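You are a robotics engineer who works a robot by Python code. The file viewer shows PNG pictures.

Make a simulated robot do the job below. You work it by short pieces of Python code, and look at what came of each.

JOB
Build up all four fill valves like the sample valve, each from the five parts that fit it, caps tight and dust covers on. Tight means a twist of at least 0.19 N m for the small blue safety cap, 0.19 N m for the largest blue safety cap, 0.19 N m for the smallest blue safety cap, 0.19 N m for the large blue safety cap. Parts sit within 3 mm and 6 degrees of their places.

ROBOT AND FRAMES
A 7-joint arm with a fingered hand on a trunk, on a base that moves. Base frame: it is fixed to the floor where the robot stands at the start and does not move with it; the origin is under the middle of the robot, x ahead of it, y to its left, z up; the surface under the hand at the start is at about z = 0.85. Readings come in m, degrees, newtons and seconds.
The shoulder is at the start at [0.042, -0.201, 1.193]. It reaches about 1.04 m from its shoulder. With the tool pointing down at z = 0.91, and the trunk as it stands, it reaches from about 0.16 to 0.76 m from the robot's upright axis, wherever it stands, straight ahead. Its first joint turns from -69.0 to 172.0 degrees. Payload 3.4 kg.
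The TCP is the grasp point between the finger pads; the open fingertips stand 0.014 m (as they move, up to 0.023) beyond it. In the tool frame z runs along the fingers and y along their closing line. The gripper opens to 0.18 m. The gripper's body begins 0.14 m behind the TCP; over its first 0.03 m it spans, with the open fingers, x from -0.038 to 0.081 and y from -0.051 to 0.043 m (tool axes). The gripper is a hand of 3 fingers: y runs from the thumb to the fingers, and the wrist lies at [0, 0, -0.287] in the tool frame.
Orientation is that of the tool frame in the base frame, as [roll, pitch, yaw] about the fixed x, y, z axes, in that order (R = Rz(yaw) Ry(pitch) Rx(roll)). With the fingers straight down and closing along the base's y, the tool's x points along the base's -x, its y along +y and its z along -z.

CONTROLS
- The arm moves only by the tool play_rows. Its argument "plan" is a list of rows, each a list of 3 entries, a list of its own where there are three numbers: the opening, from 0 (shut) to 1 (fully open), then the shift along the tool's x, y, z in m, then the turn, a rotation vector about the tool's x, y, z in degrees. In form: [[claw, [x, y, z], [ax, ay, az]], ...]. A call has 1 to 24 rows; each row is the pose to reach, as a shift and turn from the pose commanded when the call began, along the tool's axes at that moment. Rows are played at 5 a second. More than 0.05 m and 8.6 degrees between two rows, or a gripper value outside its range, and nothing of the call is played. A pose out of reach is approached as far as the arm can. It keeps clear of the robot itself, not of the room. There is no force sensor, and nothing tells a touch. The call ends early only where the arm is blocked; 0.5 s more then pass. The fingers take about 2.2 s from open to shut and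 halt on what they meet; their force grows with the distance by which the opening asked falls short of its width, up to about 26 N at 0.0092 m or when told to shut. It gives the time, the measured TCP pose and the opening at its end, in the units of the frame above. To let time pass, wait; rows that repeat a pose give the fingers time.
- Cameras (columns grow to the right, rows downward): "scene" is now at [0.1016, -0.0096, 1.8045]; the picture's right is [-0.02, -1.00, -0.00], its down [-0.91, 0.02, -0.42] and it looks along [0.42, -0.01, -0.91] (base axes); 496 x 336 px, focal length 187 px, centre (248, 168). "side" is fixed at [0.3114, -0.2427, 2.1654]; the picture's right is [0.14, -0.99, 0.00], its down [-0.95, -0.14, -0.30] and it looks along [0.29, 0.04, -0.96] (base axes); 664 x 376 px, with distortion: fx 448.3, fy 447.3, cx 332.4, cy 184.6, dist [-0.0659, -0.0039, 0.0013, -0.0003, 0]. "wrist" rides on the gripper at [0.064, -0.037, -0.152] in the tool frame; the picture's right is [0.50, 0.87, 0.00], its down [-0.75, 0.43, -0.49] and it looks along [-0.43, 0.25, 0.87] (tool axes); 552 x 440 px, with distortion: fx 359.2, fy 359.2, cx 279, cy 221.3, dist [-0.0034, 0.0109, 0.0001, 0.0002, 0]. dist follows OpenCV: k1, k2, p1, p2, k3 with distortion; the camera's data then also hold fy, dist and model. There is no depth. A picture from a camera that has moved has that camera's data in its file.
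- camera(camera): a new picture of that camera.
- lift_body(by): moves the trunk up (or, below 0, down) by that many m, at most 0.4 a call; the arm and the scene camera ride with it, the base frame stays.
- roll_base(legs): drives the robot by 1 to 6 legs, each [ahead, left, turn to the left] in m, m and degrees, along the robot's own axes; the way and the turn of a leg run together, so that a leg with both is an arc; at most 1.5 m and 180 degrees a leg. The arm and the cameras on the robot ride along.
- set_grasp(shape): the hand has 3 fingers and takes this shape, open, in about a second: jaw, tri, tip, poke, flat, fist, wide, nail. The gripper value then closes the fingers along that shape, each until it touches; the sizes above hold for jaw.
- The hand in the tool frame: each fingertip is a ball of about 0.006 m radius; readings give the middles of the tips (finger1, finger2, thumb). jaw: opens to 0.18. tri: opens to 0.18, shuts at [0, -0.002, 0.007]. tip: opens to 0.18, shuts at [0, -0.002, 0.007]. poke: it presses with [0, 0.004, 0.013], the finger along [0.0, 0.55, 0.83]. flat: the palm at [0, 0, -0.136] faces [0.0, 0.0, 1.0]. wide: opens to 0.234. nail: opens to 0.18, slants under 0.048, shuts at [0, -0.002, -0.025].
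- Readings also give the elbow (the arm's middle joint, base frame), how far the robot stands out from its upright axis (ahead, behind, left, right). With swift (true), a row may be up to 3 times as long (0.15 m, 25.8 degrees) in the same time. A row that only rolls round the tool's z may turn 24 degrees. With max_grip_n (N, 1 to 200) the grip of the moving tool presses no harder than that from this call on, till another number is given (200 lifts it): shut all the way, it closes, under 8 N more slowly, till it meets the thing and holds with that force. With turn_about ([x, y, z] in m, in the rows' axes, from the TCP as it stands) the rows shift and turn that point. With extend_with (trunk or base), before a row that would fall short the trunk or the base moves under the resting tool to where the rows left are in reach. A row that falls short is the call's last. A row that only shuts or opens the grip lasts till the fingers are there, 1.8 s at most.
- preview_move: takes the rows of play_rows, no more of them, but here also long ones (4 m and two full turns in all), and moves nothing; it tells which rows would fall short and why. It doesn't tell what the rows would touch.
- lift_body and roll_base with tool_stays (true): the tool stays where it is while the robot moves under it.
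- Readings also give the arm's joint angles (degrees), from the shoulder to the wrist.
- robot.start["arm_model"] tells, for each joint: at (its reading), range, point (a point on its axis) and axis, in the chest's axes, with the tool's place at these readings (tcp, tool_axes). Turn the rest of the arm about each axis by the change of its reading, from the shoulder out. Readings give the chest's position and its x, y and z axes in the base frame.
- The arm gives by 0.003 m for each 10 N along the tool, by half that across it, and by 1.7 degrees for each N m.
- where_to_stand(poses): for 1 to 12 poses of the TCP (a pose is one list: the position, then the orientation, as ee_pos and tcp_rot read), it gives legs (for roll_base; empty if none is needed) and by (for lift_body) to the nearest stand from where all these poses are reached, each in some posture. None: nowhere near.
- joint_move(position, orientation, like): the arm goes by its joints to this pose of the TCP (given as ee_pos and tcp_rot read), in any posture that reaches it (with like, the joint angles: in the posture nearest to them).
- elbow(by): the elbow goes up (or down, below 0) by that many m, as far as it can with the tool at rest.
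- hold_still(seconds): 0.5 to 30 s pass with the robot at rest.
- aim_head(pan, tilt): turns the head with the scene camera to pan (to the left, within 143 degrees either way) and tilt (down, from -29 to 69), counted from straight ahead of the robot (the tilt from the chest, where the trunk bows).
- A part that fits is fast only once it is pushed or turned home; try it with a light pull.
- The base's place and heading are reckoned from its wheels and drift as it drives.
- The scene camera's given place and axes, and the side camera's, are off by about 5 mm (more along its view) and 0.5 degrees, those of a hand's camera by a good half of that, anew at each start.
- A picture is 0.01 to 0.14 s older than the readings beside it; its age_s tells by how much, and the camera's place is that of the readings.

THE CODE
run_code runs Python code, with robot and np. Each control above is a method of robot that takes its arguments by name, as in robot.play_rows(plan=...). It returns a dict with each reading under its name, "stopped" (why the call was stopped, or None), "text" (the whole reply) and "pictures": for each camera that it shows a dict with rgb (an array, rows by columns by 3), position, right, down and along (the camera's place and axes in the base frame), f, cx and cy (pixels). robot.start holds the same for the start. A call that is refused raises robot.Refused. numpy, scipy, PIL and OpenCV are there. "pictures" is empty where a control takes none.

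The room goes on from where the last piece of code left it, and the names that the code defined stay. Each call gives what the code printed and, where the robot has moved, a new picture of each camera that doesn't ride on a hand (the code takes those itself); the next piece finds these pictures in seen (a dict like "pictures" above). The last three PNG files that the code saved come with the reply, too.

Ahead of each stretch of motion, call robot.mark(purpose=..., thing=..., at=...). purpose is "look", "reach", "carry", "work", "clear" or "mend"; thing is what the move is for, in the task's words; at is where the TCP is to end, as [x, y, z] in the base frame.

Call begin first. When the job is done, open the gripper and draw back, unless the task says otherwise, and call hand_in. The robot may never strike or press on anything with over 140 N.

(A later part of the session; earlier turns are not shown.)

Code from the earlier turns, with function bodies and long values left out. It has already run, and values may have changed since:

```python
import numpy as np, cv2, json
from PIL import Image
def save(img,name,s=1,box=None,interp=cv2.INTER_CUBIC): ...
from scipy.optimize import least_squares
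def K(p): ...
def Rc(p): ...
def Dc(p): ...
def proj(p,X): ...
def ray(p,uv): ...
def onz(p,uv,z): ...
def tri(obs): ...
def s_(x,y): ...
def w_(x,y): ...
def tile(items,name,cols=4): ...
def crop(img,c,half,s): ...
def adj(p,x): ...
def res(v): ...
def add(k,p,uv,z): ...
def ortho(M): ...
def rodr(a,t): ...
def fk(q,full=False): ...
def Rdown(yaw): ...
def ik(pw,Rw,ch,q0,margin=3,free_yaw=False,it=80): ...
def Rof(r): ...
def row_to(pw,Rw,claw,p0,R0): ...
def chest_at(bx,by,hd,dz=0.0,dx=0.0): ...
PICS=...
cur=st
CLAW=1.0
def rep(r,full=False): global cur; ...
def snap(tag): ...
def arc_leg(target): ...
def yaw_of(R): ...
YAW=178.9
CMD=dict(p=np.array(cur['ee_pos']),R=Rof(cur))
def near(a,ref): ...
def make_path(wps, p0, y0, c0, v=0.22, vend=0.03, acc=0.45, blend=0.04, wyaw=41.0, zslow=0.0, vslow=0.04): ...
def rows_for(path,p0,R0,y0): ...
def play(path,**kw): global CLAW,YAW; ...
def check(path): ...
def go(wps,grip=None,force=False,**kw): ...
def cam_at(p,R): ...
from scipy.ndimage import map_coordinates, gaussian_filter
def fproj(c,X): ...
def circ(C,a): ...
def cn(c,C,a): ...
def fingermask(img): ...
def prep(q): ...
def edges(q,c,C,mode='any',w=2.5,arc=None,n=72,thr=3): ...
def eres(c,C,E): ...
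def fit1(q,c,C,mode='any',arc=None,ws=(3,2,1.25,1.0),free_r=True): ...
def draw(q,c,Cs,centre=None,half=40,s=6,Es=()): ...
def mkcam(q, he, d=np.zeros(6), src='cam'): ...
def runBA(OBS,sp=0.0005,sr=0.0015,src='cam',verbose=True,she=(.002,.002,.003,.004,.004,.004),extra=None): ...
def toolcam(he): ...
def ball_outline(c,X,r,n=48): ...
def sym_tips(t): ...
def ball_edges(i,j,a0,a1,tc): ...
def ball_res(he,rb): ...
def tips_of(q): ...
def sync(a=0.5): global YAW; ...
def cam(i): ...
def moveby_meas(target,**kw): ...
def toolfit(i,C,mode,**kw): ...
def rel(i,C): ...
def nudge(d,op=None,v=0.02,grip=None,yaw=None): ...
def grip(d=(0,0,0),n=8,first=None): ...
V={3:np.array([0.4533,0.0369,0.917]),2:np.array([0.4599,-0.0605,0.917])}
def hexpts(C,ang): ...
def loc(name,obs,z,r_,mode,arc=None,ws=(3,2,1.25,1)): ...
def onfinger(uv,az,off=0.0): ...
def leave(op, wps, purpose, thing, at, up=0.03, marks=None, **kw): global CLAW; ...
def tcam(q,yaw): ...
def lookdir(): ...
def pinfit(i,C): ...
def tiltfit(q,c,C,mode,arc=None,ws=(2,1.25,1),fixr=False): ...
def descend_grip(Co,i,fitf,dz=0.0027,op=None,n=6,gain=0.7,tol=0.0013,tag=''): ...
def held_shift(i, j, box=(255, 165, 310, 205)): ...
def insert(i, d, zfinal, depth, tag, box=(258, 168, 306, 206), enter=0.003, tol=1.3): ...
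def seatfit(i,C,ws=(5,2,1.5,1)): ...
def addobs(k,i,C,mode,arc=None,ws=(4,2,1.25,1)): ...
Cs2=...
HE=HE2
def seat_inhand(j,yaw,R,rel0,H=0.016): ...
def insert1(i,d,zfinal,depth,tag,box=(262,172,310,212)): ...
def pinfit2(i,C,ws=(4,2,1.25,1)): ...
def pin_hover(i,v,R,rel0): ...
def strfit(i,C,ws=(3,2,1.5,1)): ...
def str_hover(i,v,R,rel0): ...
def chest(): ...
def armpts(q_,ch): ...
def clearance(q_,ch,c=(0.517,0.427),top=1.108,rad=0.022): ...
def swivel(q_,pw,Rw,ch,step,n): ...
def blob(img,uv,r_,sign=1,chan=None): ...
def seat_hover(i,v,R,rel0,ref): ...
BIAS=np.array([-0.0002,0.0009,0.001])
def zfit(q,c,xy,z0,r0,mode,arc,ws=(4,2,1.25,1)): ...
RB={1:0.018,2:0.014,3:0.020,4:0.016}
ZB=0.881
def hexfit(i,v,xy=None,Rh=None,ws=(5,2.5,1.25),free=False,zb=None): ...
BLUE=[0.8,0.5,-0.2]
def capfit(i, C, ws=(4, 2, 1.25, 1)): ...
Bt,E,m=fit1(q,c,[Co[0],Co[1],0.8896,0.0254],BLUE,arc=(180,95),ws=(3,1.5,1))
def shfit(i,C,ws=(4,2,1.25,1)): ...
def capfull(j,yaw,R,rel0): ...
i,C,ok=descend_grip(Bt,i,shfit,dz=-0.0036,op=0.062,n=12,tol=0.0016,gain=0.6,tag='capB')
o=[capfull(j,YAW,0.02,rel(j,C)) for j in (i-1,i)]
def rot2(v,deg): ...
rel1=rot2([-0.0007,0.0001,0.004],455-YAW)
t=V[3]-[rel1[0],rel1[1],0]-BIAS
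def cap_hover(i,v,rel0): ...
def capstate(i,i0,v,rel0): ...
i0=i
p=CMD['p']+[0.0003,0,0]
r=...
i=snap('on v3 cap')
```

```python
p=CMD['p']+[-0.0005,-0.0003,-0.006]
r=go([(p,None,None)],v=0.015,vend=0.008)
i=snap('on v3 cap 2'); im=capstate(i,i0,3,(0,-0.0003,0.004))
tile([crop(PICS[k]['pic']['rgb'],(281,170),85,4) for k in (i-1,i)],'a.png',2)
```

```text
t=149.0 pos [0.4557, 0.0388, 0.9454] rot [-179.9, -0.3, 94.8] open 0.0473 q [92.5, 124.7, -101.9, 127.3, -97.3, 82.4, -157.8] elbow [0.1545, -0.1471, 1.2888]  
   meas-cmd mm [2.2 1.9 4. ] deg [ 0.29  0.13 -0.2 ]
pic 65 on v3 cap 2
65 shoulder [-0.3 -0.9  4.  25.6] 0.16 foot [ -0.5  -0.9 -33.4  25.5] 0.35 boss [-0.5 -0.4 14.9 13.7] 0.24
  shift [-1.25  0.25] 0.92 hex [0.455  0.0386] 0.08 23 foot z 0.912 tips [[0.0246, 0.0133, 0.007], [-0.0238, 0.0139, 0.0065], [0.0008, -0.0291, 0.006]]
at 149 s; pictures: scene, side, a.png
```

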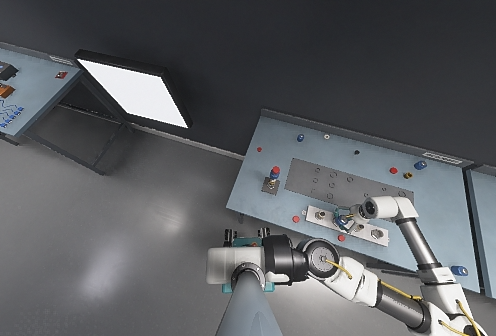

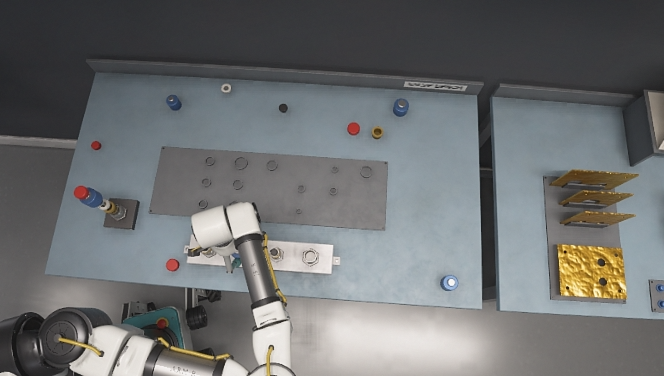

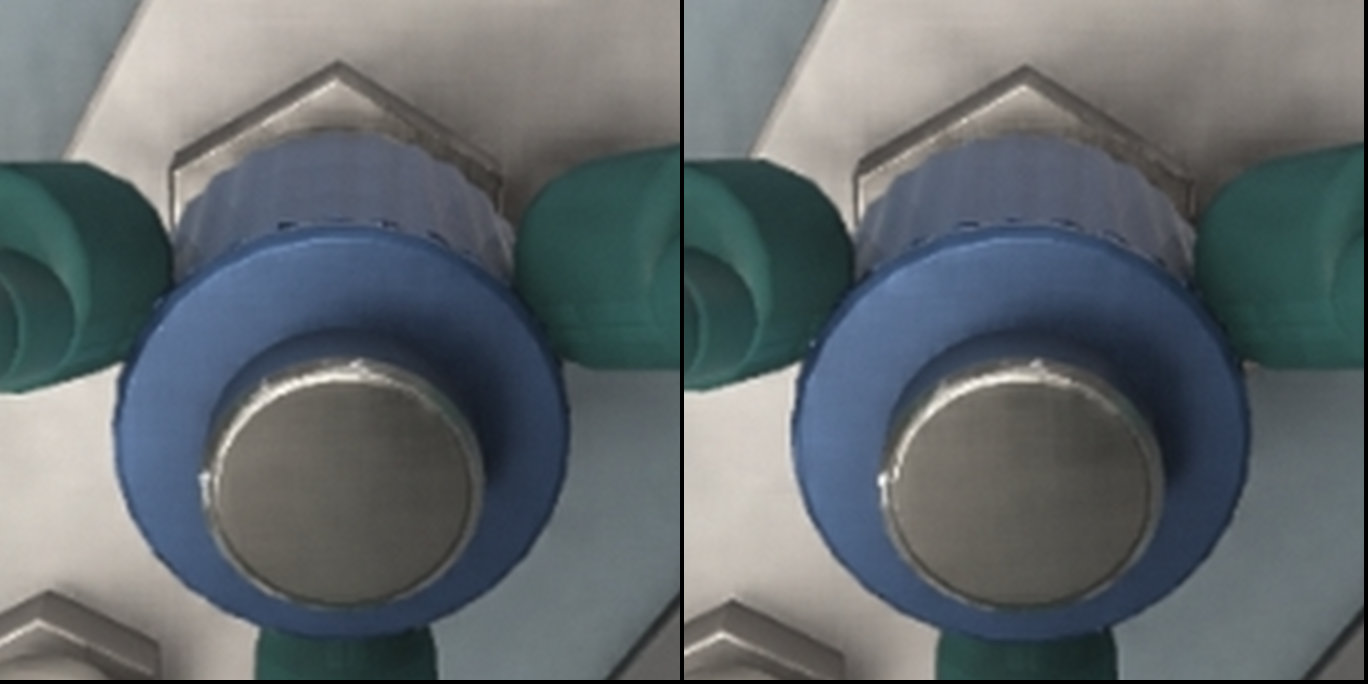

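```python
def turn(deg,step=15.,dz=0.0,n=None,**kw):
    # clockwise from above, about the tool's axis
    k=max(2,int(np.ceil(abs(deg)/step+1))); w=np.ones(k); w[0]=w[-1]=0.5; f=np.cumsum(w)/w.sum()
    path=np.array([np.r_[CMD['p']+[0,0,dz*x],YAW-deg*x,CLAW] for x in f])
    return play(path,**({'max_grip_n':n} if n else {}))
def unroll(j,R,rel0=None):
    # the knurl as seen round the cap's near side, by angle in the hand's frame
    q=PICS[j]; cc=tcam(q,150.); im,_=prep(q)
    S_,_,_=fit1(q,cc,[0,0,0.004 if rel0 is None else rel0,R+0.0053],'any',arc=(180,105),ws=(3,1.5,1))
    a=np.radians(180+np.arange(-42,42.1,0.25)); rows=[]
    for z in np.arange(-0.005,-0.0371,-0.001):
        u=fproj(cc,circ([S_[0],S_[1],S_[2]+z,R+0.0053],a)); rows.append(map_coordinates(im.mean(2),[u[:,1],u[:,0]],order=3))
    return np.array(rows)
def knurl(js,R,rel0=None,name='b.png'):
    out=[]
    for j in js:
        U=unroll(j,R,rel0); U=U-gaussian_filter(U,(1,16)); out.append(np.clip(128+U*50/max(U.std(),1e-3),0,255)); out.append(np.zeros((2,U.shape[1])))
    Image.fromarray(cv2.resize(np.vstack(out),None,fx=3,fy=4).astype(np.uint8)).save(name)
robot.mark(purpose='work',thing='largest blue safety cap',at=[0.4536,0.0374,0.941])
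i1=i
r=turn(120)
i=snap('turn v3 1'); im=capstate(i,i1,3,(0,0,0.004))
tile([crop(PICS[k]['pic']['rgb'],(281,170),85,4) for k in (i1,i)],'a.png',2); knurl([i0,i1,i],0.02)
```

```text
t=151.3 pos [0.454, 0.0364, 0.9443] rot [-180.0, -0.2, -24.7] open 0.0477 q [90.5, 124.8, -100.7, 127.7, -97.0, 81.1, -38.2] elbow [0.1546, -0.1462, 1.291]  
   meas-cmd mm [ 0.5 -0.5  2.9] deg [-0.08 -0.18  0.3 ]
pic 66 turn v3 1
66 shoulder [-0.7  0.1  4.  25.7] 0.15 foot [ -0.1   0.  -33.4  25.5] 0.2 boss [-0.5 -0.  14.9 13.4] 0.32
  shift [1.25 0.75] 0.6 hex [0.4543 0.0365] 0.08 10 foot z 0.9109 tips [[0.0248, 0.0145, 0.0071], [-0.0239, 0.0155, 0.0064], [0.0008, -0.0291, 0.006]]
at 151 s; pictures: scene, side, a.png, b.png
```

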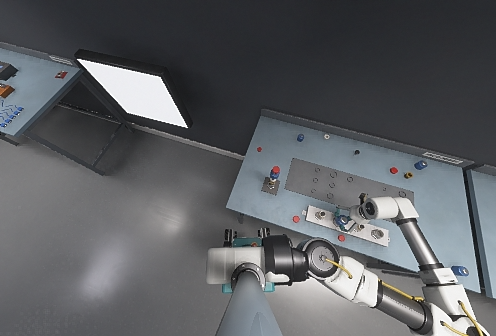

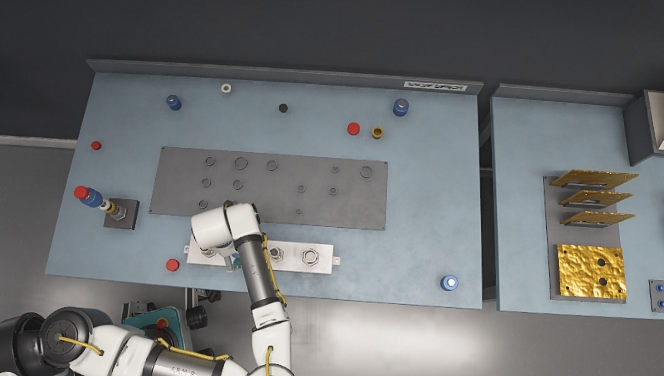

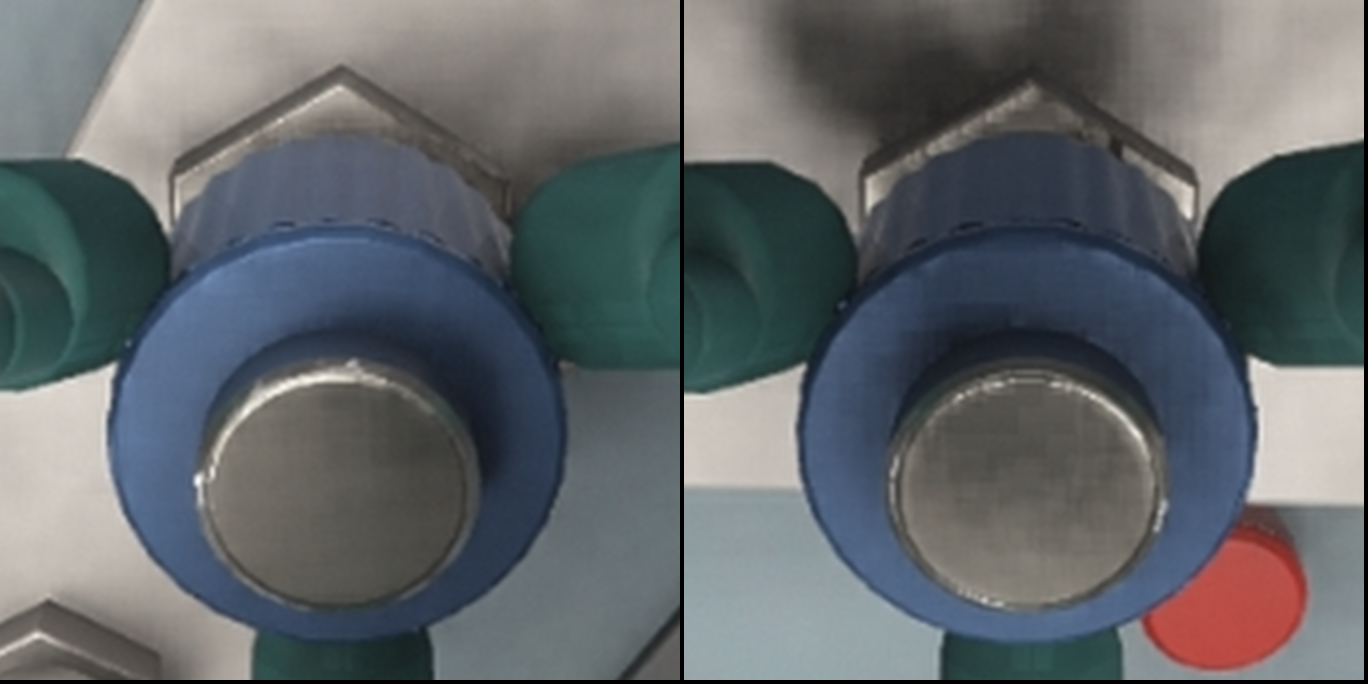

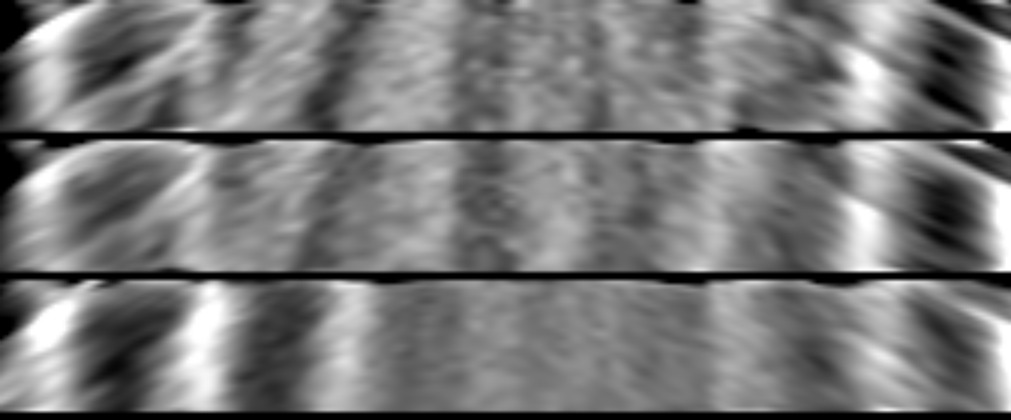

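```python
def turn(deg,step=16.,dz=0.0,n=None,dxy=(0,0)):
    k=max(2,int(np.ceil(abs(deg)/step+1))); w=np.ones(k); w[0]=w[-1]=0.5; f=np.cumsum(w)/w.sum()
    path=np.array([np.r_[CMD['p']+[dxy[0],dxy[1],dz],YAW-deg*x,CLAW] for x in f])
    return play(path,**({'max_grip_n':n} if n else {}))
i2=i
r=turn(110,dz=-0.001)
i=snap('turn v3 2'); im=capstate(i,i1,3,(0,0,0.004))
tile([crop(PICS[k]['pic']['rgb'],(281,170),85,4) for k in (i2,i)],'a.png',2); knurl([i1,i2,i],0.02)
```

```text
t=153.4 pos [0.4539, 0.0389, 0.9439] rot [179.9, -0.2, -134.8] open 0.0474 q [95.8, 125.2, -103.0, 127.6, -97.9, 85.0, 71.7] elbow [0.1524, -0.1433, 1.2701]  
   meas-cmd mm [0.4 2.  3.5] deg [-0.07  0.21  0.2 ]
pic 67 turn v3 2
67 shoulder [ 0.5 -0.   4.  25.7] 0.13 foot [ -0.9   0.1 -33.4  25.5] 0.3 boss [-0.1 -0.1 14.9 13.9] 0.41
  shift [ 0.25 -0.75] 0.74 hex [0.4542 0.0382] 0.15 24 foot z 0.9105 tips [[0.0253, 0.0131, 0.0071], [-0.024, 0.0148, 0.0061], [0.0008, -0.0291, 0.006]]
at 153 s; pictures: scene, side, a.png, b.png
```

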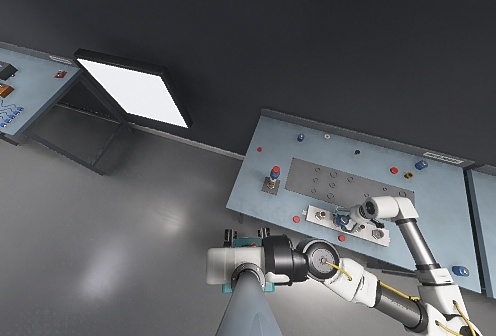

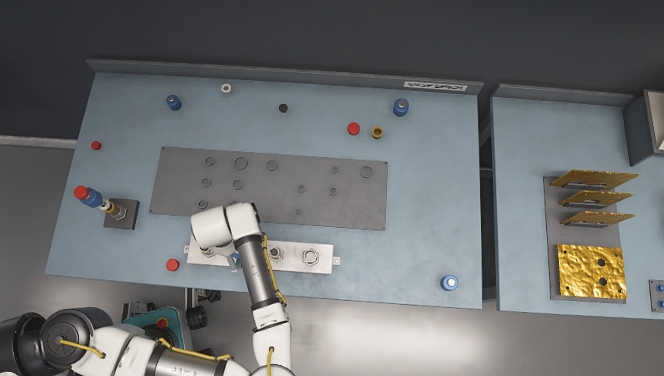

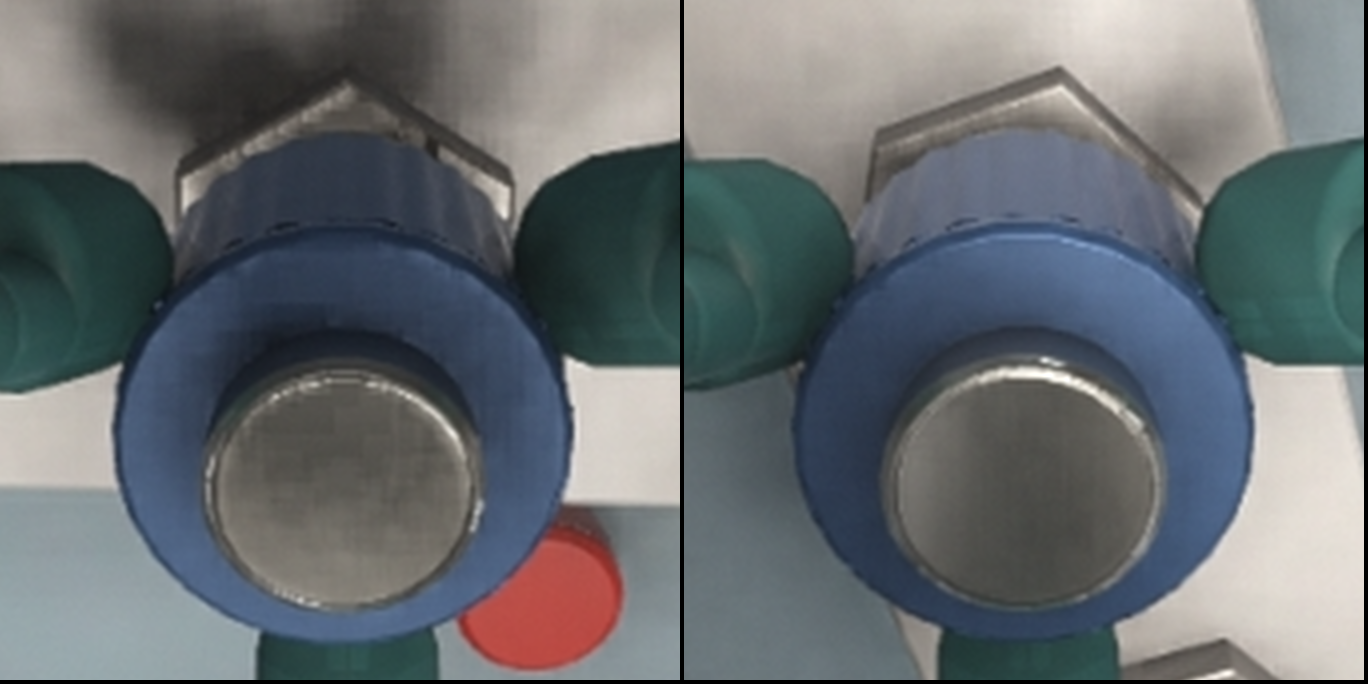

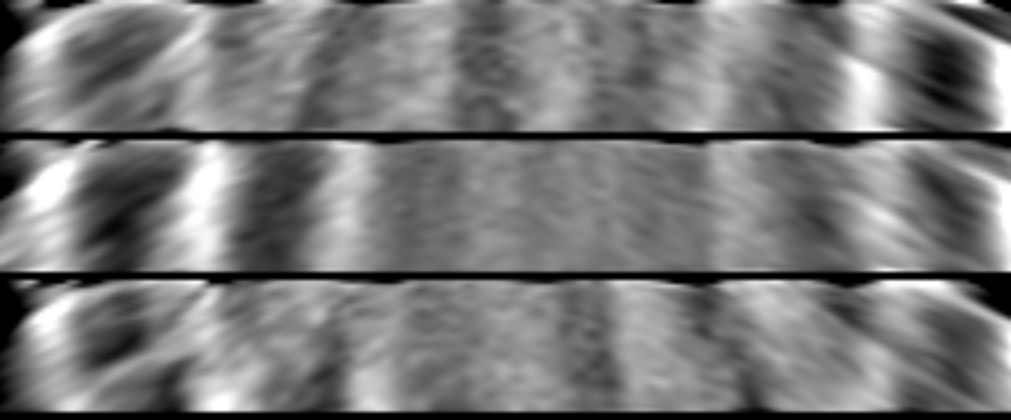

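```python
i3=i
r=turn(92,step=12,dz=-0.0003)
i=snap('turn v3 3'); im=capstate(i,i1,3,(0,0,0.004))
tile([crop(PICS[k]['pic']['rgb'],(281,170),85,4) for k in (i3,i)],'a.png',2); knurl([i1,i2,i3,i],0.02)
```

```text
t=155.7 pos [0.4544, 0.0386, 0.9437] rot [179.8, 0.0, 133.3] open 0.0472 q [103.0, 126.8, -106.8, 127.7, -100.4, 88.7, 162.4] elbow [0.1466, -0.1397, 1.2468]  
   meas-cmd mm [0.9 1.7 3.6] deg [ 0.14 -0.15  0.3 ]
pic 68 turn v3 3
68 shoulder [ 0.5 -0.5  4.  25.6] 0.11 foot [ -0.    0.5 -33.4  25.5] 0.37 boss [ 1.  -0.3 14.9 14.4] 0.28
  shift [0.75 0.5 ] 0.85 hex [0.4542 0.0384] 0.13 24 foot z 0.9103 tips [[0.024, 0.0131, 0.0069], [-0.024, 0.0148, 0.0061], [0.0008, -0.0291, 0.006]]
at 156 s; pictures: scene, side, a.png, b.png
```

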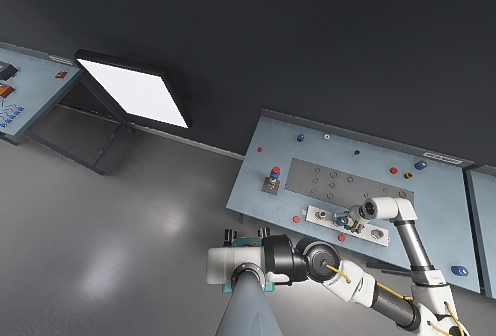

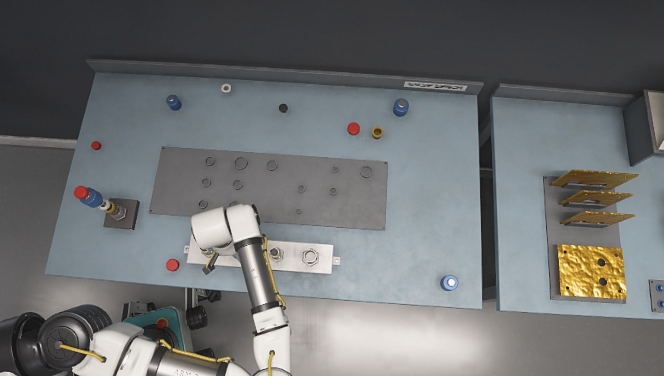

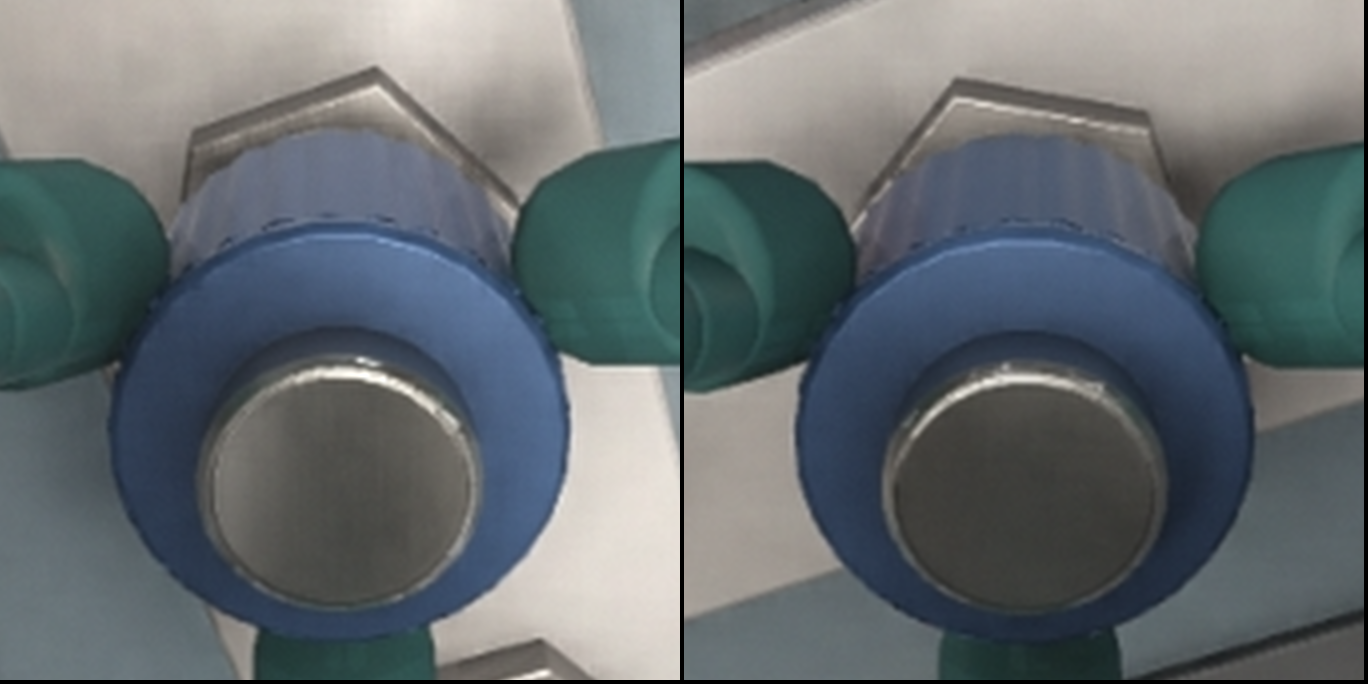

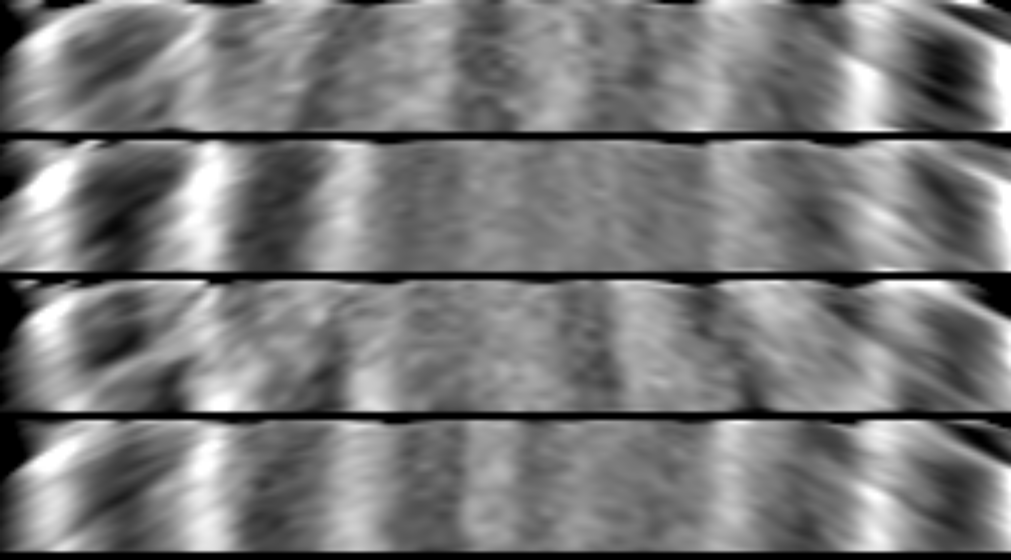

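```python
def rewind(deg,op,dz=0.0,n=12,close=True):
    p=CMD['p']+[0,0,dz]; k=int(np.ceil(deg/22+1)); w=np.ones(k); w[0]=w[-1]=0.5; f=np.cumsum(w)/w.sum()
    play(np.array([np.r_[CMD['p'],YAW,op/0.18]]))
    rows=[np.r_[p,YAW+min(8,deg*f[0]),op/0.18]]+[np.r_[p,YAW+deg*x,op/0.18] for x in f[1:]]
    if abs(rows[1][3]-rows[0][3])>23.5: rows.insert(1,np.r_[p,(rows[0][3]+rows[1][3])/2,op/0.18])
    return play(np.array(rows))
i4=i
r=rewind(202,0.064,dz=0.002)
i=snap('rewound v3'); q=PICS[i]; c=cam(i)
S_,F_,N_,im=capfull(i,yaw_of(q['R']),0.02,(0,0,0.0045)); xy,Rh,m,n,e=hexfit(i,3); print(xy,m,n)
tile([crop(PICS[k]['pic']['rgb'],(281,170),85,4) for k in (66,i)],'a.png',2); knurl([66,67,68,i],0.02)
```

```text
t=156.9 pos [0.4538, 0.0371, 0.9421] rot [179.9, -0.1, 133.2] open 0.064 q [102.9, 126.8, -107.2, 127.6, -100.6, 88.5, 162.6] elbow [0.1466, -0.1397, 1.2468]  
   meas-cmd mm [0.3 0.2 2. ] deg [ 0.14 -0.    0.2 ]
t=159.7 pos [0.4536, 0.0382, 0.9433] rot [-179.9, 0.2, -24.9] open 0.0635 q [90.5, 124.6, -100.9, 127.5, -96.8, 81.1, -38.0] elbow [0.1531, -0.1471, 1.2933]  
   meas-cmd mm [0.1 1.3 1.2] deg [0.18 0.14 0.1 ]
pic 69 rewound v3
69 shoulder [-0.8 -0.8  4.5 25.7] 0.1 foot [  0.1  -1.2 -32.9  25.5] 0.33 boss [-0.7 -0.9 15.4 13.4] 0.28
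[0.4536 0.0374] 0.09204998748196058 19
at 160 s; pictures: scene, side, a.png, b.png
```

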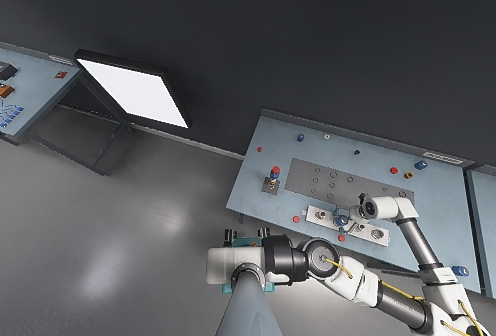

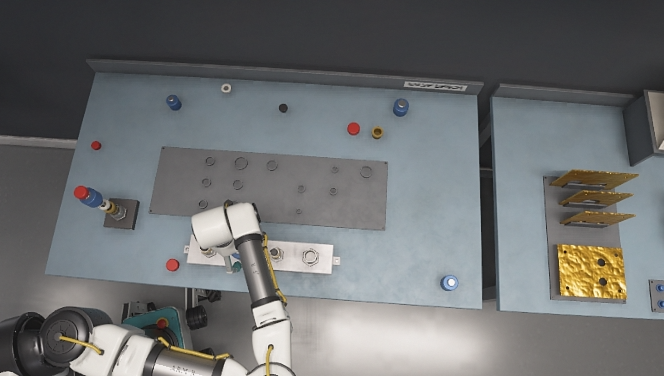

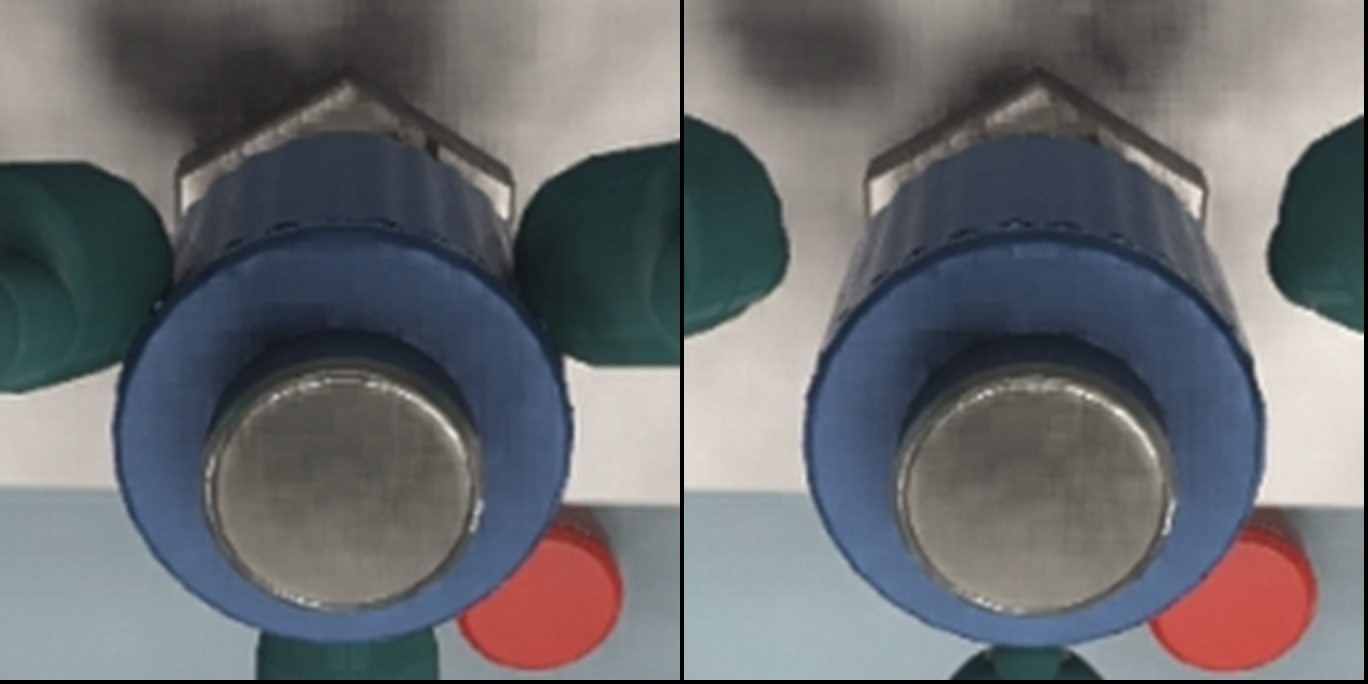

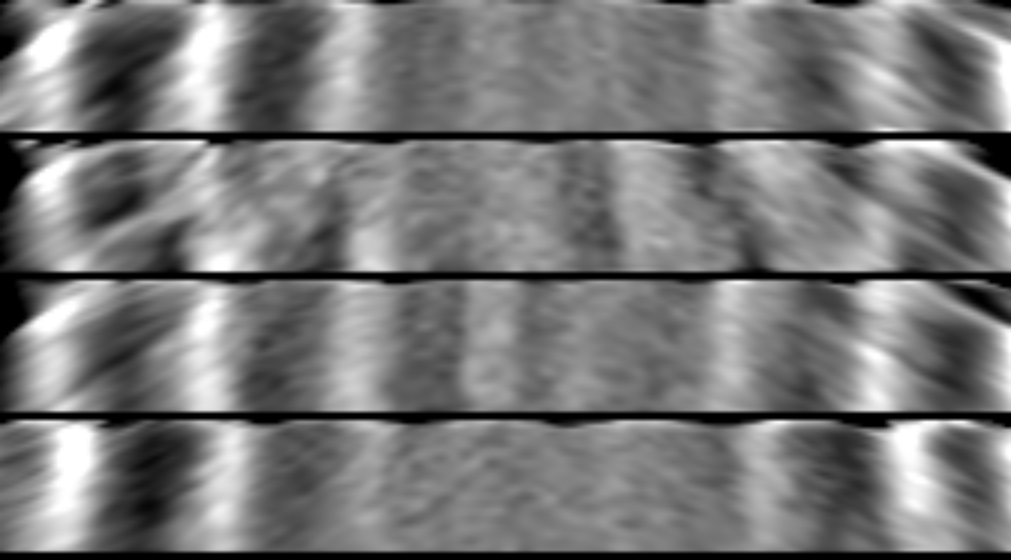

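```python
r=grip(n=12); i5=snap('regrip v3'); im=capstate(i5,69,3,(0,0,0.0045))
r=turn(102,step=14,dz=-0.0012)
i=snap('turn v3 4'); im=capstate(i,i5,3,(0,0,0.0045))
tile([crop(PICS[k]['pic']['rgb'],(281,170),85,4) for k in (i5,i)],'a.png',2); knurl([69,i5,i],0.02)
```

```text
t=161.1 pos [0.4523, 0.0388, 0.9423] rot [-179.9, 0.2, -24.9] open 0.0463 q [90.5, 124.6, -101.0, 127.5, -96.9, 81.0, -37.9] elbow [0.1531, -0.1471, 1.2933]  
   meas-cmd mm [-1.2  1.9  0.2] deg [0.18 0.14 0.1 ]
pic 70 regrip v3
70 shoulder [-1.1 -0.9  4.5 25.8] 0.12 foot [  0.1  -1.4 -32.9  25.5] 0.23 boss [-1.  -1.  15.4 13.5] 0.28
  shift [0.25 0.75] 0.93 hex [0.4525 0.038 ] 0.06 10 foot z 0.9094 tips [[0.0253, 0.0153, 0.0075], [-0.0239, 0.0147, 0.0066], [0.0, -0.0279, 0.0057]]
t=163.5 pos [0.4553, 0.0386, 0.9421] rot [-179.9, -0.1, -126.9] open 0.0468 q [92.7, 124.9, -101.6, 127.8, -97.5, 82.9, 64.3] elbow [0.1553, -0.1451, 1.2832]  
   meas-cmd mm [1.8 1.7 1.2] deg [-0.14 -0.02  0.1 ]
pic 71 turn v3 4
71 shoulder [-0.4  1.   4.5 25.9] 0.12 foot [ -1.9   0.7 -32.9  25.5] 9 boss [-0.6  1.3 15.4 14.5] 0.16
  shift [-0.25 -0.75] 0.69 hex [0.4547 0.0385] 0.11 24 foot z 0.9092 tips [[0.0254, 0.014, 0.007], [-0.025, 0.0148, 0.0064], [0.0, -0.0279, 0.0057]]
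at 164 s; pictures: scene, side, a.png, b.png
```

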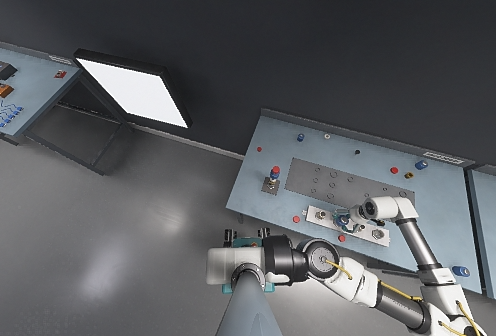

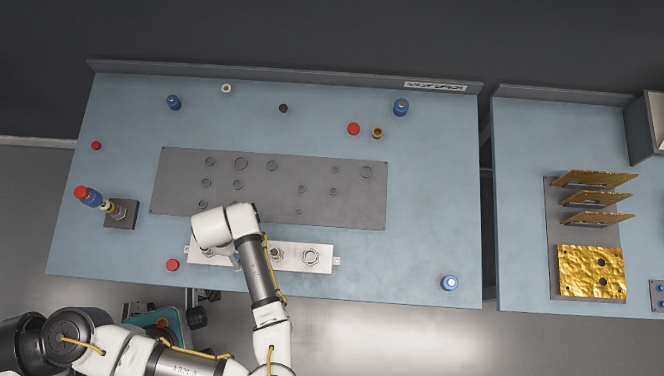

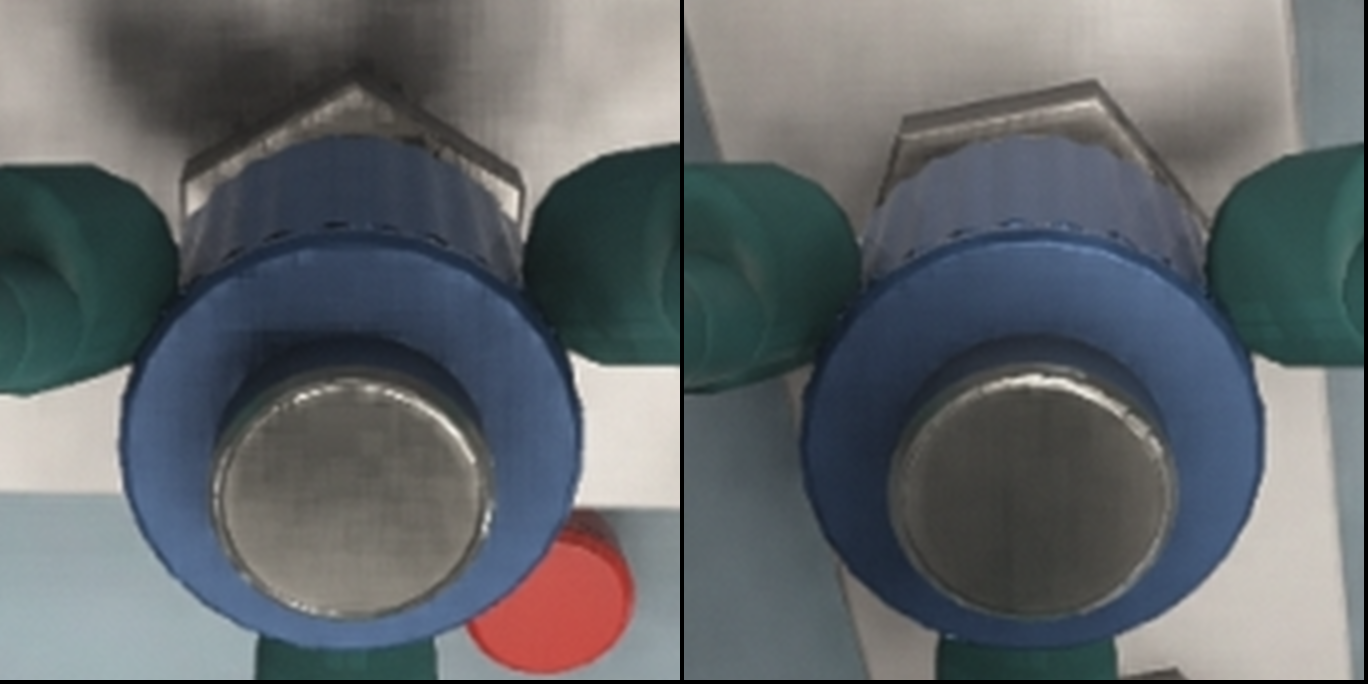

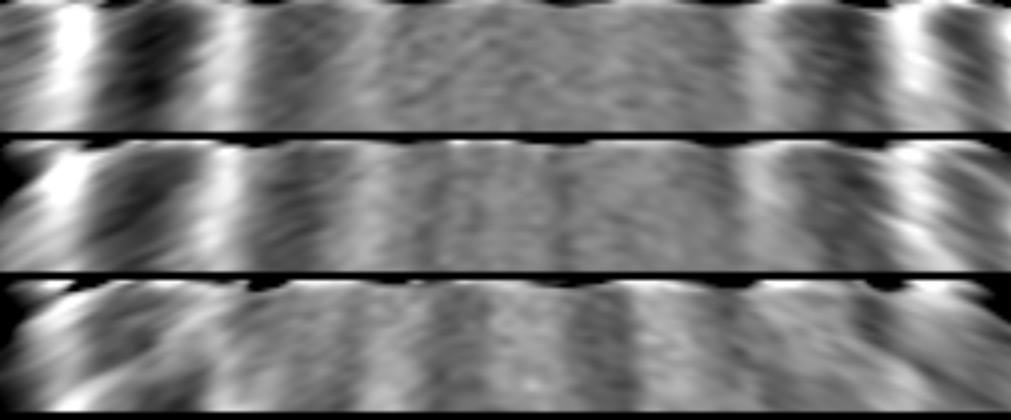

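```python
MAP={k:np.array(v) for k,v in Cs2.items() if k[0]=='n'}
def pose_refine(i,valves=(1,2,3,4),verbose=False,sp=0.0015):
    q=PICS[i]; d=np.zeros(6); c=mkcam(q,HE,d,'ee'); obs=[]
    for k,C in MAP.items():
        u=fproj(c,C[:3])[0]; dep=(C[:3]-c['position'])@c['along']
        if dep>0.1 and 15<u[0]<537 and 15<u[1]<425:
            C2,E,m=fit1(q,c,C,'ridge',ws=(2.5,1.5,1),free_r=False)
            if len(E[0])>40 and m<0.35 and np.linalg.norm(C2[:2]-C[:2])<0.004: obs.append((k,C[:3],fproj(c,C2[:3])[0],0.45))
    for v in valves:
        X=np.r_[V[v][:2],ZB]; u=fproj(c,X)[0]
        if (X-c['position'])@c['along']>0.1 and 5<u[0]<547 and 25<u[1]<440:
            xy,Rh,m,n,e=hexfit(i,v,Rh=RB[v]+0.008)
            if n>=16 and m<0.2 and np.linalg.norm(xy-X[:2])<0.004: obs.append(('h%d'%v,X,fproj(c,np.r_[xy,ZB])[0],0.4))
    f=lambda d:np.concatenate([d/np.array([sp]*3+[0.0014]*3)]+[(fproj(mkcam(q,HE,d,'ee'),X)[0]-u)/s for k,X,u,s in obs])
    o=least_squares(f,d,x_scale=1e-3); sd=np.sqrt(np.diag(np.linalg.inv(o.jac.T@o.jac)))
    if verbose: print(i,[k for k,*_ in obs],'d',(o.x[:3]*1e3).round(1),'sd z',round(sd[2]*1e3,2),'cost',round(o.cost,1),'cam-ee z',round((mkcam(q,HE,src='cam')['position'][2]-c['position'][2])*1e3,1))
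    return o.x
def cap_z(i,v):
    d=pose_refine(i,verbose=True); q=PICS[i]; c=mkcam(q,HE,d,'ee'); R=RB[v]
    S_,E,m=fit1(q,c,[*V[v][:2],q['p'][2]+0.005,R+0.0055],'any',arc=(180,110),ws=(3,1.5,1))
    o=least_squares(lambda x:eres(c,[*V[v][:2],S_[2]+x[0]*1e-3,R+0.0054],E),[0.],loss='cauchy',f_scale=0.3)
    return S_[2]+o.x[0]*1e-3
for j,a in ((65,0),(66,120),(67,230),(68,322),(69,322),(70,322),(71,424)): print('   turned',a,'shoulder z',round(cap_z(j,3),4))
q=PICS[14]; c=cam(14)
Image.fromarray(draw(q,c,[[*V[1][:2],z,0.0185] for z in (0.9168,0.9118,0.9068)],centre=(135,240),half=60,s=8)).save('a.png')
q=PICS[63]; c=cam(63)
Image.fromarray(draw(q,c,[[*(V[2][:2]+[0.0003,0.0017]),z,r_] for z,r_ in ((0.9168,0.014),(0.9248,0.014),(0.9328,0.0125),(0.9408,0.008))],centre=(212,255),half=45,s=9)).save('b.png')
```

```text
65 ['n8', 'n9', 'h3'] d [-1.3 -1.4 -0.6] sd z 0.62 cost 1.0 cam-ee z -0.7
   turned 0 shoulder z 0.9506
66 ['h4'] d [-0.6  0.5  0.5] sd z 1.32 cost 0.2 cam-ee z 1.2
   turned 120 shoulder z 0.9502
67 ['n1', 'n4', 'h3', 'h4'] d [-0.6 -0.5 -0.6] sd z 0.49 cost 1.0 cam-ee z 1.0
   turned 230 shoulder z 0.9494
68 ['n1', 'n10', 'n3', 'n5', 'n7', 'n8', 'n9', 'h3', 'h4'] d [-0.5 -1.  -0.6] sd z 0.34 cost 2.9 cam-ee z -0.5
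   turned 322 shoulder z 0.9487
69 ['h3'] d [-0. -0.  0.] sd z 1.43 cost 0.0 cam-ee z -0.4
   turned 322 shoulder z 0.9495
70 ['h4'] d [ 0.8 -0.7 -0.6] sd z 1.31 cost 0.4 cam-ee z -0.3
   turned 322 shoulder z 0.9492
71 ['n4', 'h3', 'h4'] d [-1.1 -0.6 -1.4] sd z 0.54 cost 0.9 cam-ee z -0.7
   turned 424 shoulder z 0.9483
at 164 s; pictures: a.png, b.png
```

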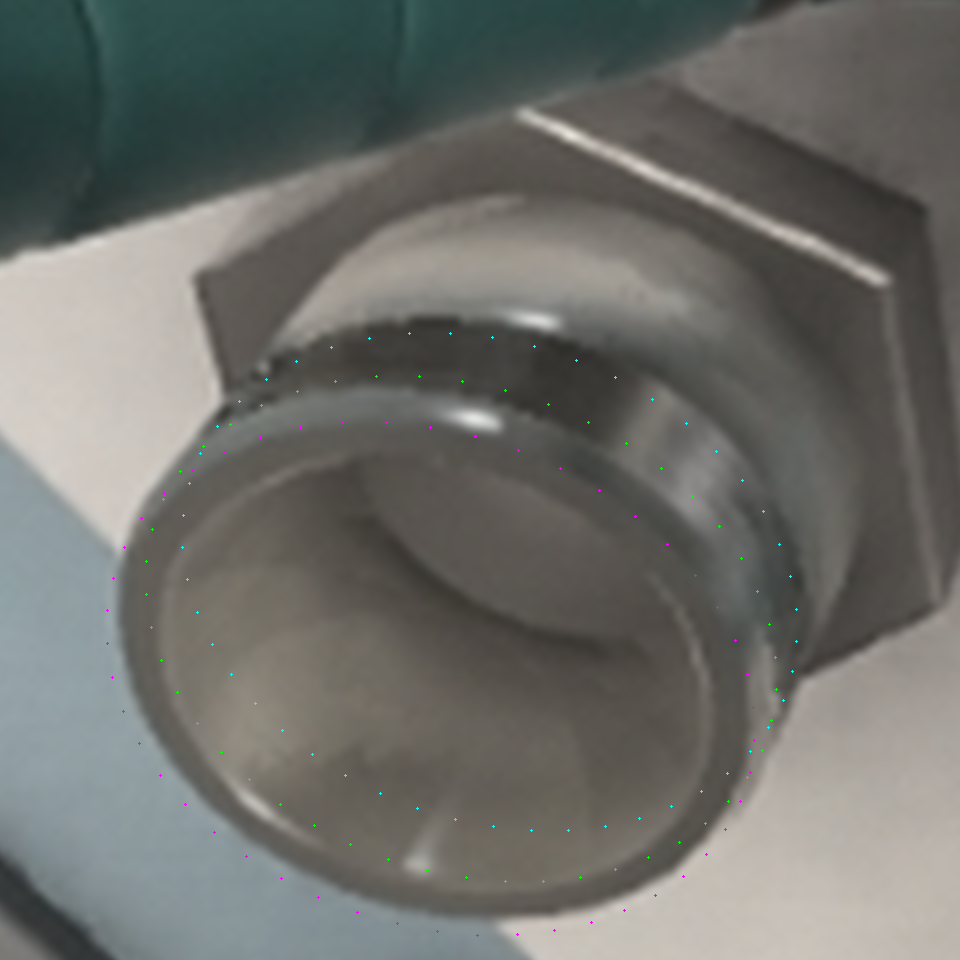

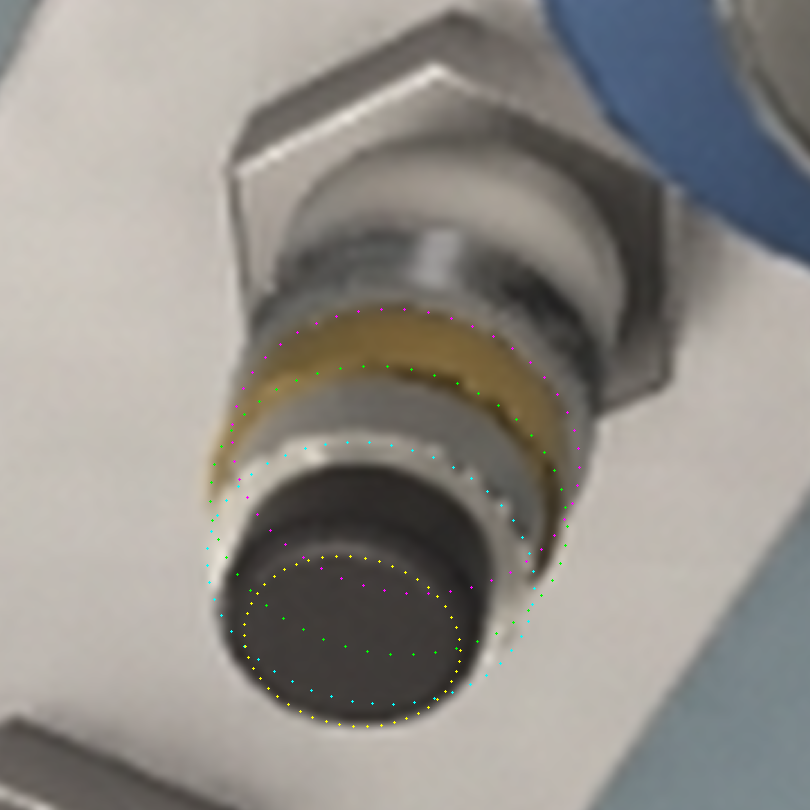

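```python
i6=i
r=turn(102,step=14,dz=-0.0008)
i=snap('turn v3 5'); im=capstate(i,i5,3,(0,0,0.005)); print(cap_z(i,3))
tile([crop(PICS[k]['pic']['rgb'],(281,170),85,4) for k in (i6,i)],'a.png',2); knurl([i5,i6,i],0.02)
```

```text
t=165.9 pos [0.4535, 0.0377, 0.9404] rot [179.8, 0.1, 130.7] open 0.0466 q [90.5, 124.8, -100.6, 128.0, -97.0, 81.3, 166.7] elbow [0.151, -0.1453, 1.2857]  
   meas-cmd mm [0.  0.8 0.3] deg [ 0.06 -0.22 -0.3 ]
pic 72 turn v3 5
72 shoulder [ 1.4 -0.2  5.  25.8] 0.15 foot [  0.6   0.6 -32.4  25.5] 0.23 boss [ 1.9 -0.4 15.9 14.5] 0.31
  shift [-1.25  0.5 ] 0.63 hex [0.4539 0.0379] 0.15 23 foot z 0.908 tips [[0.0237, 0.0151, 0.007], [-0.025, 0.0148, 0.0064], [0.0, -0.0279, 0.0057]]
72 ['n1', 'n10', 'n3', 'n5', 'n7', 'n8', 'n9', 'h3', 'h4'] d [-0.1 -0.5 -0.7] sd z 0.34 cost 1.8 cam-ee z 0.6
0.9471160276948382
at 166 s; pictures: scene, side, a.png, b.png
```

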